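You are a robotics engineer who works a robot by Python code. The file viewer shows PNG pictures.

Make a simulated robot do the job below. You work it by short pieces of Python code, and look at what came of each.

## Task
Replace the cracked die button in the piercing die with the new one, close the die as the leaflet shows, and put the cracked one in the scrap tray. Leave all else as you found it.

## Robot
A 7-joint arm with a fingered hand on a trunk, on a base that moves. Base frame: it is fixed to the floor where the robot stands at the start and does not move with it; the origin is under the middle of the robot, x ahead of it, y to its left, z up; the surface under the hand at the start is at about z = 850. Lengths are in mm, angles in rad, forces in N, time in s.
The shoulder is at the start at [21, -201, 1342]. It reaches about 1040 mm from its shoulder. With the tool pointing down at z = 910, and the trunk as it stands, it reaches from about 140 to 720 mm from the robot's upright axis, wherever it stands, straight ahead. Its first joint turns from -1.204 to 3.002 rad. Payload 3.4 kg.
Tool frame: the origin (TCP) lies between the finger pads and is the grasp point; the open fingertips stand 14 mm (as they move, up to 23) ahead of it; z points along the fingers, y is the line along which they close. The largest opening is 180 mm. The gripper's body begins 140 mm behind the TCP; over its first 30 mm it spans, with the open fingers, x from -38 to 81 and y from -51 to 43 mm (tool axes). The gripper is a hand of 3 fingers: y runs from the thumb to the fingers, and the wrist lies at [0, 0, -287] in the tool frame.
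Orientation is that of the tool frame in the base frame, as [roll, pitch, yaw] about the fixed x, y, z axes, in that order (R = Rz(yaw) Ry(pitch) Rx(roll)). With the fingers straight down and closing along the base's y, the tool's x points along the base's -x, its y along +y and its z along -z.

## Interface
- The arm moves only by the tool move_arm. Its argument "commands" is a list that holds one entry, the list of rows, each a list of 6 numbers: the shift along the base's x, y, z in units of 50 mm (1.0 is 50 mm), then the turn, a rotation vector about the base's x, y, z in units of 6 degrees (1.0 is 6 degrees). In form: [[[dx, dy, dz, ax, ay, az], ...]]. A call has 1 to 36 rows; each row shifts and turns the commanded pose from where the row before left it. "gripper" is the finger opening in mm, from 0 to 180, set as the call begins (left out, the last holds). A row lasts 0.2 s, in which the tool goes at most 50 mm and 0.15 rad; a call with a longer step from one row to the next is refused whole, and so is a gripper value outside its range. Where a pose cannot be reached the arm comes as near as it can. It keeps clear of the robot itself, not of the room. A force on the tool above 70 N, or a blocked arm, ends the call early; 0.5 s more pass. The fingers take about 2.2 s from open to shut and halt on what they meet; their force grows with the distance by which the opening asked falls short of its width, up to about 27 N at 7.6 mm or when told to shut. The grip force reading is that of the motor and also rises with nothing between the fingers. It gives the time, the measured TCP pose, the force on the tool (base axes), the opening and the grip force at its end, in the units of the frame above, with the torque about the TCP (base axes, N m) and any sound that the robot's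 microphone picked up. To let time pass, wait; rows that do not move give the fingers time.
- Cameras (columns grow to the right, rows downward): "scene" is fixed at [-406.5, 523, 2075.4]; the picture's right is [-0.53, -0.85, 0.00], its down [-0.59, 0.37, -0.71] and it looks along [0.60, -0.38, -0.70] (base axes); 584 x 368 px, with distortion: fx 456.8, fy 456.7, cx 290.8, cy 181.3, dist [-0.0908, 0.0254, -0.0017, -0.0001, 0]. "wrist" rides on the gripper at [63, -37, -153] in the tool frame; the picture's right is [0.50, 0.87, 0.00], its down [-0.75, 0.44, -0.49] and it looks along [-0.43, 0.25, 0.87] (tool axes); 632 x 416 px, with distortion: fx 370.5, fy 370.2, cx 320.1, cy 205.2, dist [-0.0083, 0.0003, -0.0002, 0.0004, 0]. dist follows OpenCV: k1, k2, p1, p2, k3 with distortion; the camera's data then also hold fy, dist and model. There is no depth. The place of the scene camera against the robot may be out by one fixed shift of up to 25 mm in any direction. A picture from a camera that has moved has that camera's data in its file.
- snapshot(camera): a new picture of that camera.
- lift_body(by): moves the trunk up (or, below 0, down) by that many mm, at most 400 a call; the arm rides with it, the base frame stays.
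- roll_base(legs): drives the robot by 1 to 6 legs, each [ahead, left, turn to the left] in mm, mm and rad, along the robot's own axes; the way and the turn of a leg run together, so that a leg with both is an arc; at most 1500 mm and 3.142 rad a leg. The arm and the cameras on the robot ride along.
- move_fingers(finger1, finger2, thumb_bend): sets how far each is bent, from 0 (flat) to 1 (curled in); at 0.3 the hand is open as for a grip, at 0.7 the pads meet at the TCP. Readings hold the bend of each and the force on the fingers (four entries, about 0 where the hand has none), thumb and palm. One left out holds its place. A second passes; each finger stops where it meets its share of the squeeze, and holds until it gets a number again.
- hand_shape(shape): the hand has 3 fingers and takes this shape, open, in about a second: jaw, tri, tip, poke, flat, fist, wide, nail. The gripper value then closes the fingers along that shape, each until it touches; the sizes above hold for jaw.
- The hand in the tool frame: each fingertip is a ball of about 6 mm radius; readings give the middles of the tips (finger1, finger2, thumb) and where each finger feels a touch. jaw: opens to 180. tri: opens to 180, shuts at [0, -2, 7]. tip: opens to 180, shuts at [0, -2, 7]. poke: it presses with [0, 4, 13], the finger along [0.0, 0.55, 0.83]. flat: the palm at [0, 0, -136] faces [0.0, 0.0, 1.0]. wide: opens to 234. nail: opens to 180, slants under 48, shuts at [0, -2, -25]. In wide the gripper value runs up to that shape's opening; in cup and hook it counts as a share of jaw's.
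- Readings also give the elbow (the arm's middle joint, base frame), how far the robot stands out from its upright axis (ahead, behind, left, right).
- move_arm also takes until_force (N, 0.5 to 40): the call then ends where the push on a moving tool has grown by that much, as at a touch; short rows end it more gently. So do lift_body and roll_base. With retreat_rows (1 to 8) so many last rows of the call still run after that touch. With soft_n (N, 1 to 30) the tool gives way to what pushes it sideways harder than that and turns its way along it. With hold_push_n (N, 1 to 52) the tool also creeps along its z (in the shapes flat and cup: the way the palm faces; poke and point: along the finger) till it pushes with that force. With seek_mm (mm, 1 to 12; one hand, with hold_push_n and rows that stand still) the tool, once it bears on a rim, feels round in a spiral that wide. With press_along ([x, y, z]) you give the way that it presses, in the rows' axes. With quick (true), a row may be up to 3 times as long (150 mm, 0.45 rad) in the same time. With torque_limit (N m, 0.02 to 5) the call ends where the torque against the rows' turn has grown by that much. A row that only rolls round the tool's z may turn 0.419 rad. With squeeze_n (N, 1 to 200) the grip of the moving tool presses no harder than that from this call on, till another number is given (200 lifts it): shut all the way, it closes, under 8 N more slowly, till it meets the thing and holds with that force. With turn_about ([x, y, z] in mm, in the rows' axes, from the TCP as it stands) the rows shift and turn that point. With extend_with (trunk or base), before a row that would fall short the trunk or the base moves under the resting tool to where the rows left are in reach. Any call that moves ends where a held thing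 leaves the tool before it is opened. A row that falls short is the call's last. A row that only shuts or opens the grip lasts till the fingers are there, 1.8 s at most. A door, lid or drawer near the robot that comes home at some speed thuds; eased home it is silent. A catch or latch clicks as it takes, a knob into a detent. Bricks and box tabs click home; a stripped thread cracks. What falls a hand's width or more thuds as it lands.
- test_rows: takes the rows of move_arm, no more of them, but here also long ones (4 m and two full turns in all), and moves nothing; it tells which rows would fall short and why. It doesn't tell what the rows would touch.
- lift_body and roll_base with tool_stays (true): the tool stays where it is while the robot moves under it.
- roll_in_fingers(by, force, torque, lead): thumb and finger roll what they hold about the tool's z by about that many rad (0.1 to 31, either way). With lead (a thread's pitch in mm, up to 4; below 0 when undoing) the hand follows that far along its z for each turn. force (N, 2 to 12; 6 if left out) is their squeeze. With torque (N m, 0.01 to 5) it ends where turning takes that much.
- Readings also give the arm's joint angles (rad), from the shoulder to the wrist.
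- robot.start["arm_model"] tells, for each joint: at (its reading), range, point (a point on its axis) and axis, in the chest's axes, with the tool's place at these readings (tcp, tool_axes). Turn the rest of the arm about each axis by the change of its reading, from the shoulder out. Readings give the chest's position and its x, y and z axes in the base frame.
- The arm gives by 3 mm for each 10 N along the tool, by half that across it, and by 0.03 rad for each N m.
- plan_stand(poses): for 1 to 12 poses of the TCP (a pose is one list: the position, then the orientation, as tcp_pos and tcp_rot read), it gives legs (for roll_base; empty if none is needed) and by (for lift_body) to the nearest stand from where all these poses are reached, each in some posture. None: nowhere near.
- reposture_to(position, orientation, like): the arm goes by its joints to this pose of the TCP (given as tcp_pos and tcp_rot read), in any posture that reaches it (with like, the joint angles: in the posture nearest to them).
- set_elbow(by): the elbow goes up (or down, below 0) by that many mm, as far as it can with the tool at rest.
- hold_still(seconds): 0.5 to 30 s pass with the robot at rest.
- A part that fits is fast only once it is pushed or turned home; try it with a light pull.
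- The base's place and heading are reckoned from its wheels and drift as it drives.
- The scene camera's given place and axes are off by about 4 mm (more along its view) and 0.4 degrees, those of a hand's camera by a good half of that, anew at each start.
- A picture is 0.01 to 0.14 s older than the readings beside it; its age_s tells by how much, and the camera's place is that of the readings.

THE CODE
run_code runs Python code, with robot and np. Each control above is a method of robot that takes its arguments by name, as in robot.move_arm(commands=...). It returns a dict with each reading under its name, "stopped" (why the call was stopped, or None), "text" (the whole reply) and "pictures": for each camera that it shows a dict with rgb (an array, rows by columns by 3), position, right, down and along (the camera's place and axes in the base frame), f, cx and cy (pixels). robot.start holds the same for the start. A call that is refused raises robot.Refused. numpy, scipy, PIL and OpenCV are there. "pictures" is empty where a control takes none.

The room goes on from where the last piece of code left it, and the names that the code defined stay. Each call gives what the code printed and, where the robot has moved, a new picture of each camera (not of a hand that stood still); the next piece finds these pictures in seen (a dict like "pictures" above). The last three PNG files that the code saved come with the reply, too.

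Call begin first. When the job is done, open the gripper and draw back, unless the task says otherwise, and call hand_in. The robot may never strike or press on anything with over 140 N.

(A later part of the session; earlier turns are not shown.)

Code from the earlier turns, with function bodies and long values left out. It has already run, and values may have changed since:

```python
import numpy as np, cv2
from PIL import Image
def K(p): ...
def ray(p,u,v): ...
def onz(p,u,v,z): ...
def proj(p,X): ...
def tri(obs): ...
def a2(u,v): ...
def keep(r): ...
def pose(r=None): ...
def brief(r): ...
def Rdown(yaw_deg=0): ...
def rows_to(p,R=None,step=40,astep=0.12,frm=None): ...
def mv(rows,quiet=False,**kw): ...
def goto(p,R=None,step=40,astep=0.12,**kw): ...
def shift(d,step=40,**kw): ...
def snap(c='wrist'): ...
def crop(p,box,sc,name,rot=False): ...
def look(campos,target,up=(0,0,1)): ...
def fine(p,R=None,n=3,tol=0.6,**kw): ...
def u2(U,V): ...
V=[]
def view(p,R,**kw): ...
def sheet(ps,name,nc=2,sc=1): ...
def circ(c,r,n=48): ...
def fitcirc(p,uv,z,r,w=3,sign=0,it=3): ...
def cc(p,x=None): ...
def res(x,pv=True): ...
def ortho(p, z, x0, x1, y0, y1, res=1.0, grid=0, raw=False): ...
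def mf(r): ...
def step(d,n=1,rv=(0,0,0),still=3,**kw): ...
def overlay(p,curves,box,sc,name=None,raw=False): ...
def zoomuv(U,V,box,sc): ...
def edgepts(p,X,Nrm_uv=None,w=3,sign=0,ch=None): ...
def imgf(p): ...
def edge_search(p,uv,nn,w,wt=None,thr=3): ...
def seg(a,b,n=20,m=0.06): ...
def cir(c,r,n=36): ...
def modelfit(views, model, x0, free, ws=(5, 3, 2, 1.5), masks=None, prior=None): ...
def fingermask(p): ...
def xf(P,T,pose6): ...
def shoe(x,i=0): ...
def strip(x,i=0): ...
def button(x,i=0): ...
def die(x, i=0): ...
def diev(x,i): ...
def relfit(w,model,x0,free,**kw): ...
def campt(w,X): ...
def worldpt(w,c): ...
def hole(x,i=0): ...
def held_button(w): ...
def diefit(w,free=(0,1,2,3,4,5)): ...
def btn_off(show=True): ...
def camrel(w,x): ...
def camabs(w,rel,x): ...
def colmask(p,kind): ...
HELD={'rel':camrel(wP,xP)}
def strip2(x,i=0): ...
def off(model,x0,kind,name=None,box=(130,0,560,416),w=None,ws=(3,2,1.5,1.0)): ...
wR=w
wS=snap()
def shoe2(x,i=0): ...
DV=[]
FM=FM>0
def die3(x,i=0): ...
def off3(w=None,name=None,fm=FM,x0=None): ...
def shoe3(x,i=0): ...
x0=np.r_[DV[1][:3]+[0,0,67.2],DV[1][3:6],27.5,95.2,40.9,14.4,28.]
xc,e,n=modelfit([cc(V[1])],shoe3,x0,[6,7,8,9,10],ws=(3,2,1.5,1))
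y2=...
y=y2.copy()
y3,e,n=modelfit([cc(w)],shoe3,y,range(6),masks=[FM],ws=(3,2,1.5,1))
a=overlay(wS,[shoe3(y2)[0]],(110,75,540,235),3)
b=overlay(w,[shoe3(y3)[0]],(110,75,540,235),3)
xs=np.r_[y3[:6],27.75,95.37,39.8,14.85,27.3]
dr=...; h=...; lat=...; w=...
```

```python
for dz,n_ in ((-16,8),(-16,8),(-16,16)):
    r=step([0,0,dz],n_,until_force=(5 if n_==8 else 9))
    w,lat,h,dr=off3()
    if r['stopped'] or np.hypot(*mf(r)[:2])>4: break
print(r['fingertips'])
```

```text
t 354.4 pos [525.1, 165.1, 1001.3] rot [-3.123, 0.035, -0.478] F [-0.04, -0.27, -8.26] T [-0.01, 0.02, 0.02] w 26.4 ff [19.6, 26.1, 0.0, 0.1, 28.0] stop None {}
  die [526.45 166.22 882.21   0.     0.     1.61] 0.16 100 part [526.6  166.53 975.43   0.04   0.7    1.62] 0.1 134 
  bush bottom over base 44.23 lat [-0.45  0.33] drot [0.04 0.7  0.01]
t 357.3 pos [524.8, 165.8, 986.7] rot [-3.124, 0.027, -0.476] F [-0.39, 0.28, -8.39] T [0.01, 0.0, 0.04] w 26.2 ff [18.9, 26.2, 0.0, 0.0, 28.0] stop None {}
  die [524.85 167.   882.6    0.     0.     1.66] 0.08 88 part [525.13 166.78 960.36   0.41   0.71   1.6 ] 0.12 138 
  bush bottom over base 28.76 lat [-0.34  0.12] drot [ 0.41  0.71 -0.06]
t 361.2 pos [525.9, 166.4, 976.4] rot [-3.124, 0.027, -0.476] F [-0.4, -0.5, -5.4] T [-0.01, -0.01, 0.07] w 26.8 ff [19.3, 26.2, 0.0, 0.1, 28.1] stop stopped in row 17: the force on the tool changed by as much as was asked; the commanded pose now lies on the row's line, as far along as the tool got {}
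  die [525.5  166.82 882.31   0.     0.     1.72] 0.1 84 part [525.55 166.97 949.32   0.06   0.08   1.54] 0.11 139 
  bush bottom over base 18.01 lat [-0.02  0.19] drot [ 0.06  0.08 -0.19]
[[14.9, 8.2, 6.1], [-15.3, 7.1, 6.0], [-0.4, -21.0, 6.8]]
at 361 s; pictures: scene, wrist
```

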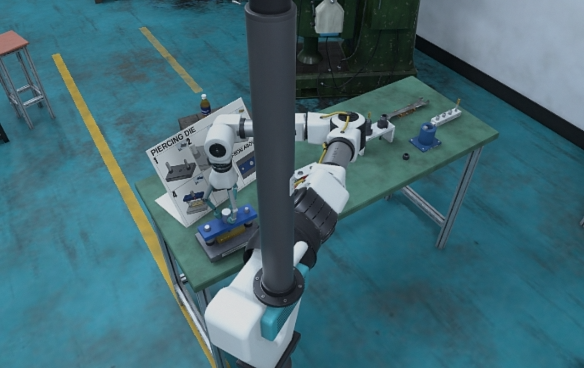

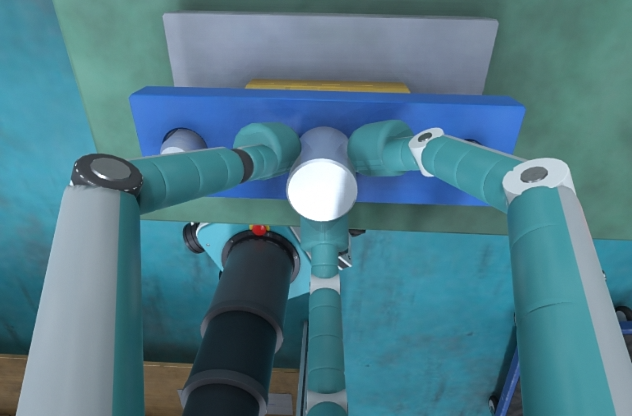

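```python
for i in range(2):
    r=step([0,0,-2],2); w,lat,h,dr=off3()
r=step([0,0,1.5],1)
r=step([0,0,0],1,gripper=70,still=5)
r=step([0,0,65],5,still=0)
r=goto([528,169,1040],Rdown(150),gripper=180); r=step([0,0,0],1,still=6)
w=snap(); wZ=w
_=off3(w,fm=None,x0=np.r_[525.4,167.4,950,0,0,1.7,xs[6:]])
_=off3(V[1],fm=None,x0=np.r_[525.4,167.4,950,0,0,1.7,xs[6:]])
sheet([V[1]['rgb'][:230,130:520],w['rgb'][:230,130:520]],'a.png',1,2.5)
```

```text
t 362.9 pos [525.6, 166.5, 976.2] rot [-3.124, 0.025, -0.476] F [-0.67, -0.96, -2.87] T [-0.04, -0.04, 0.06] w 26.7 ff [19.7, 26.8, 0.0, 0.0, 28.1] stop None {}
  die [525.54 166.86 882.29   0.     0.     1.72] 0.1 84 part [525.42 167.01 949.28   0.08  -0.17   1.52] 0.11 137 
  bush bottom over base 17.99 lat [0.03 0.22] drot [ 0.08 -0.17 -0.2 ]
t 364.6 pos [524.9, 165.8, 975.5] rot [-3.123, 0.029, -0.477] F [0.89, -0.24, 2.51] T [0.01, -0.02, 0.05] w 26.9 ff [20.3, 26.7, 0.0, 0.1, 29.1] stop None {}
  die [525.93 167.25 882.56   0.     0.     1.61] 0.1 84 part [525.82 167.42 949.58   0.04  -0.13   1.46] 0.12 136 
  bush bottom over base 18.02 lat [-0.    0.21] drot [ 0.04 -0.13 -0.15]
t 366.1 pos [525.1, 165.8, 975.5] rot [-3.124, 0.029, -0.478] F [-0.79, 0.27, 1.17] T [-0.03, 0.0, 0.04] w 26.9 ff [19.8, 27.2, 0.1, 0.1, 28.7] stop None {}
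t 369.7 pos [525.6, 166.3, 975.2] rot [-3.124, 0.029, -0.48] F [-0.2, -0.23, -0.78] T [-0.02, 0.01, 0.01] w 70.8 ff [0.1, 0.0, 0.0, 0.1, 0.0] stop None {}
t 371.3 pos [523.1, 166.2, 1035.7] rot [-3.122, 0.027, -0.478] F [-0.3, 0.8, -0.4] T [-0.02, -0.01, 0.0] w 70.8 ff [0.0, 0.0, 0.0, 0.0, 0.0] stop None {}
t 372.2 pos [530.0, 169.7, 1042.0] rot [3.141, 0.002, -0.522] F [0.7, -0.2, 0.0] T [-0.01, 0.01, -0.01] w 139.4 gf 0.0 stop None
t 373.9 pos [530.2, 170.1, 1042.1] rot [3.139, -0.002, -0.522] F [0.05, 0.08, 0.1] T [0.0, -0.03, 0.01] w 179.6 ff [0.0, 0.1, 0.1, 0.0, 0.0] stop None {}
  die [526.95 166.5  882.9    0.     0.     1.68] 0.1 82 part [526.6  166.7  950.19  -0.01  -0.08   1.6 ] 0.11 208 
  bush bottom over base 18.29 lat [-0.29  0.19] drot [-0.01 -0.08 -0.08]
  die [525.22 167.42 882.88   0.     0.     1.69] 0.1 80 part [525.15 167.48 950.15   0.09   0.04   1.7 ] 0.11 209 
  bush bottom over base 18.26 lat [-0.12  0.14] drot [0.09 0.04 0.01]
at 374 s; pictures: scene, wrist, a.png
```

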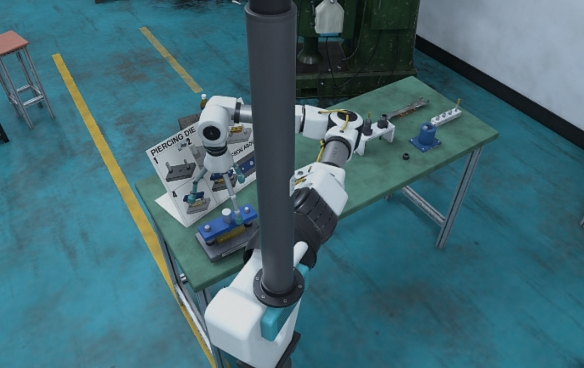

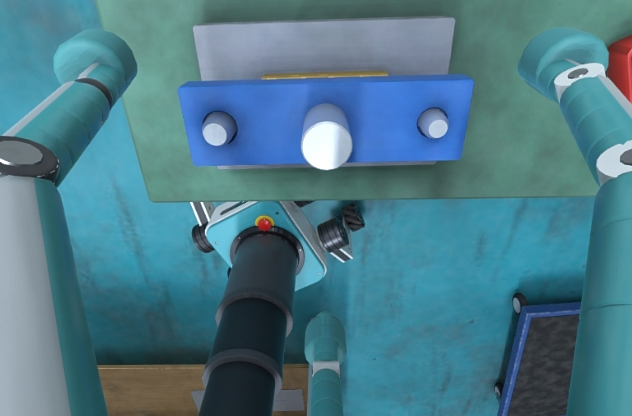

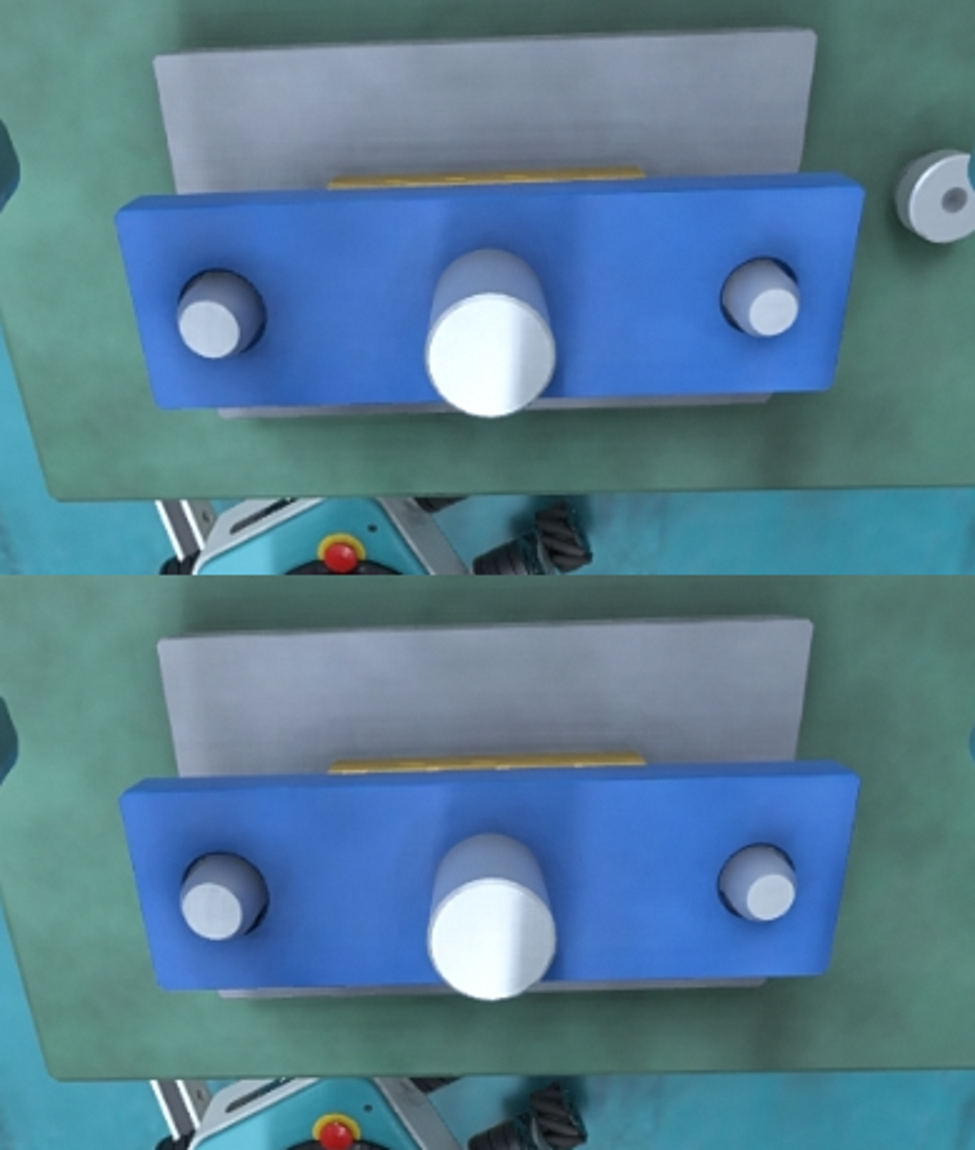

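```python
r=step([0,0,70],3,still=0)
r=goto([470,-130,1130],Rdown(30)); r=step([0,0,0],1)
crop(snap(),(0,0,632,416),2,'a.png',True)
crop(snap('scene'),(130,80,350,300),4,'b.png')
```

```text
t 375.1 pos [529.2, 167.9, 1111.4] rot [3.14, -0.002, -0.522] F [0.1, 0.0, -0.5] T [0.0, 0.02, 0.0] w 179.6 ff [0.1, 0.0, 0.0, 0.0, 0.0] stop None {}
t 379.8 pos [469.5, -129.9, 1131.3] rot [-3.137, 0.005, -2.619] F [-0.4, 0.0, 0.3] T [-0.01, -0.02, -0.01] w 179.6 gf 0.2 stop None
t 380.7 pos [470.5, -129.5, 1129.4] rot [-3.138, 0.006, -2.618] F [-0.35, -0.07, 0.05] T [0.0, 0.01, 0.02] w 179.6 ff [0.0, 0.1, 0.0, 0.0, 0.0] stop None {}
at 381 s; pictures: scene, wrist, a.png, b.png
```

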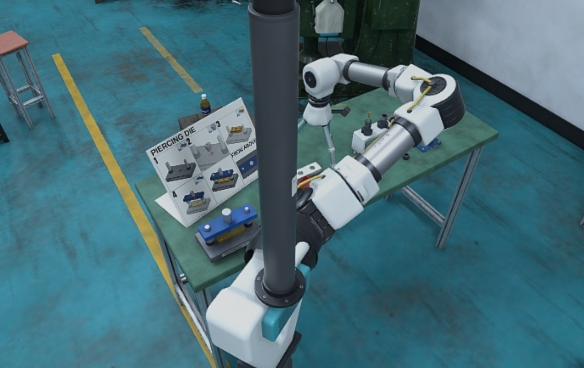

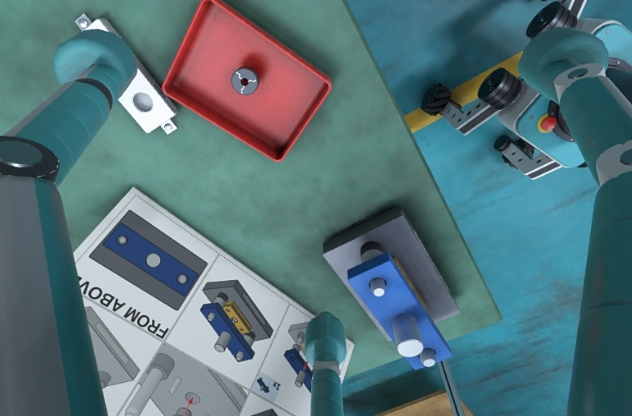

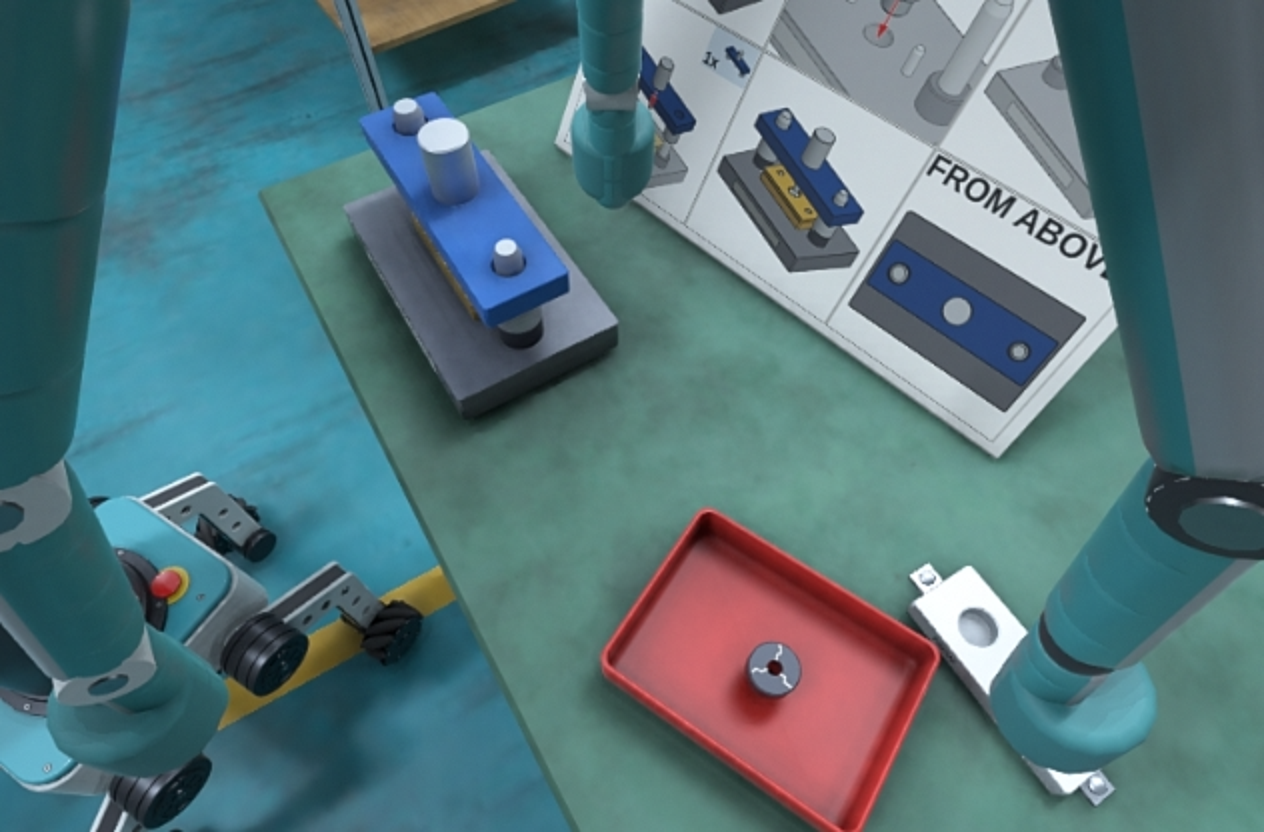

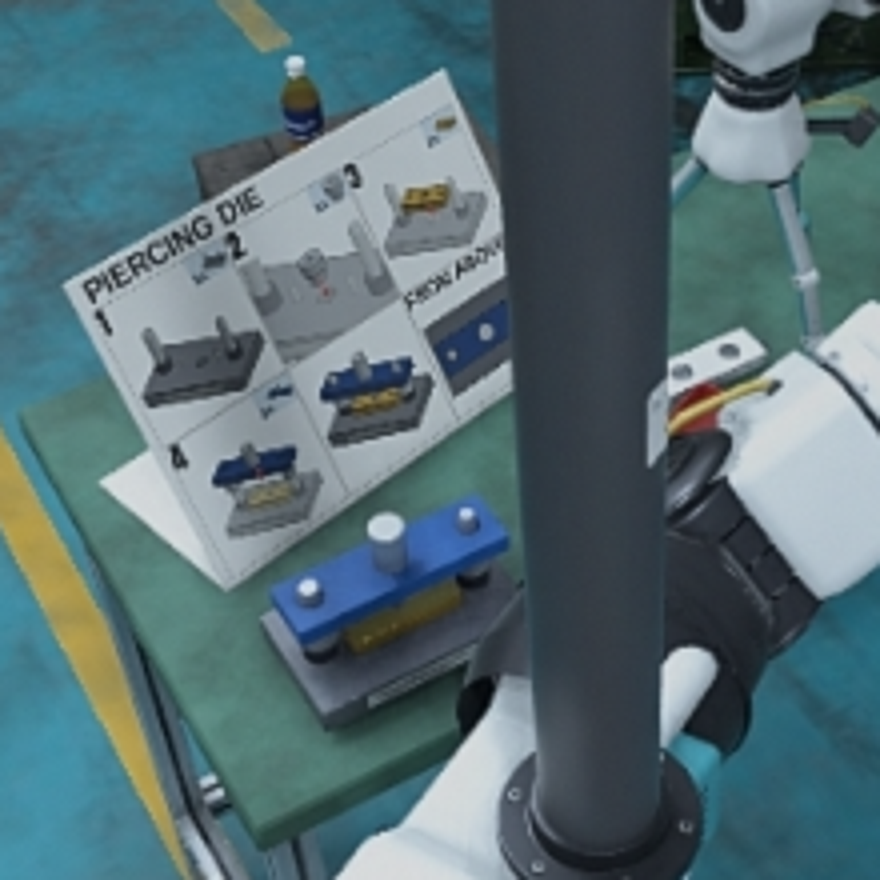

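Request:
hand_in()

```text
Handed in.
```

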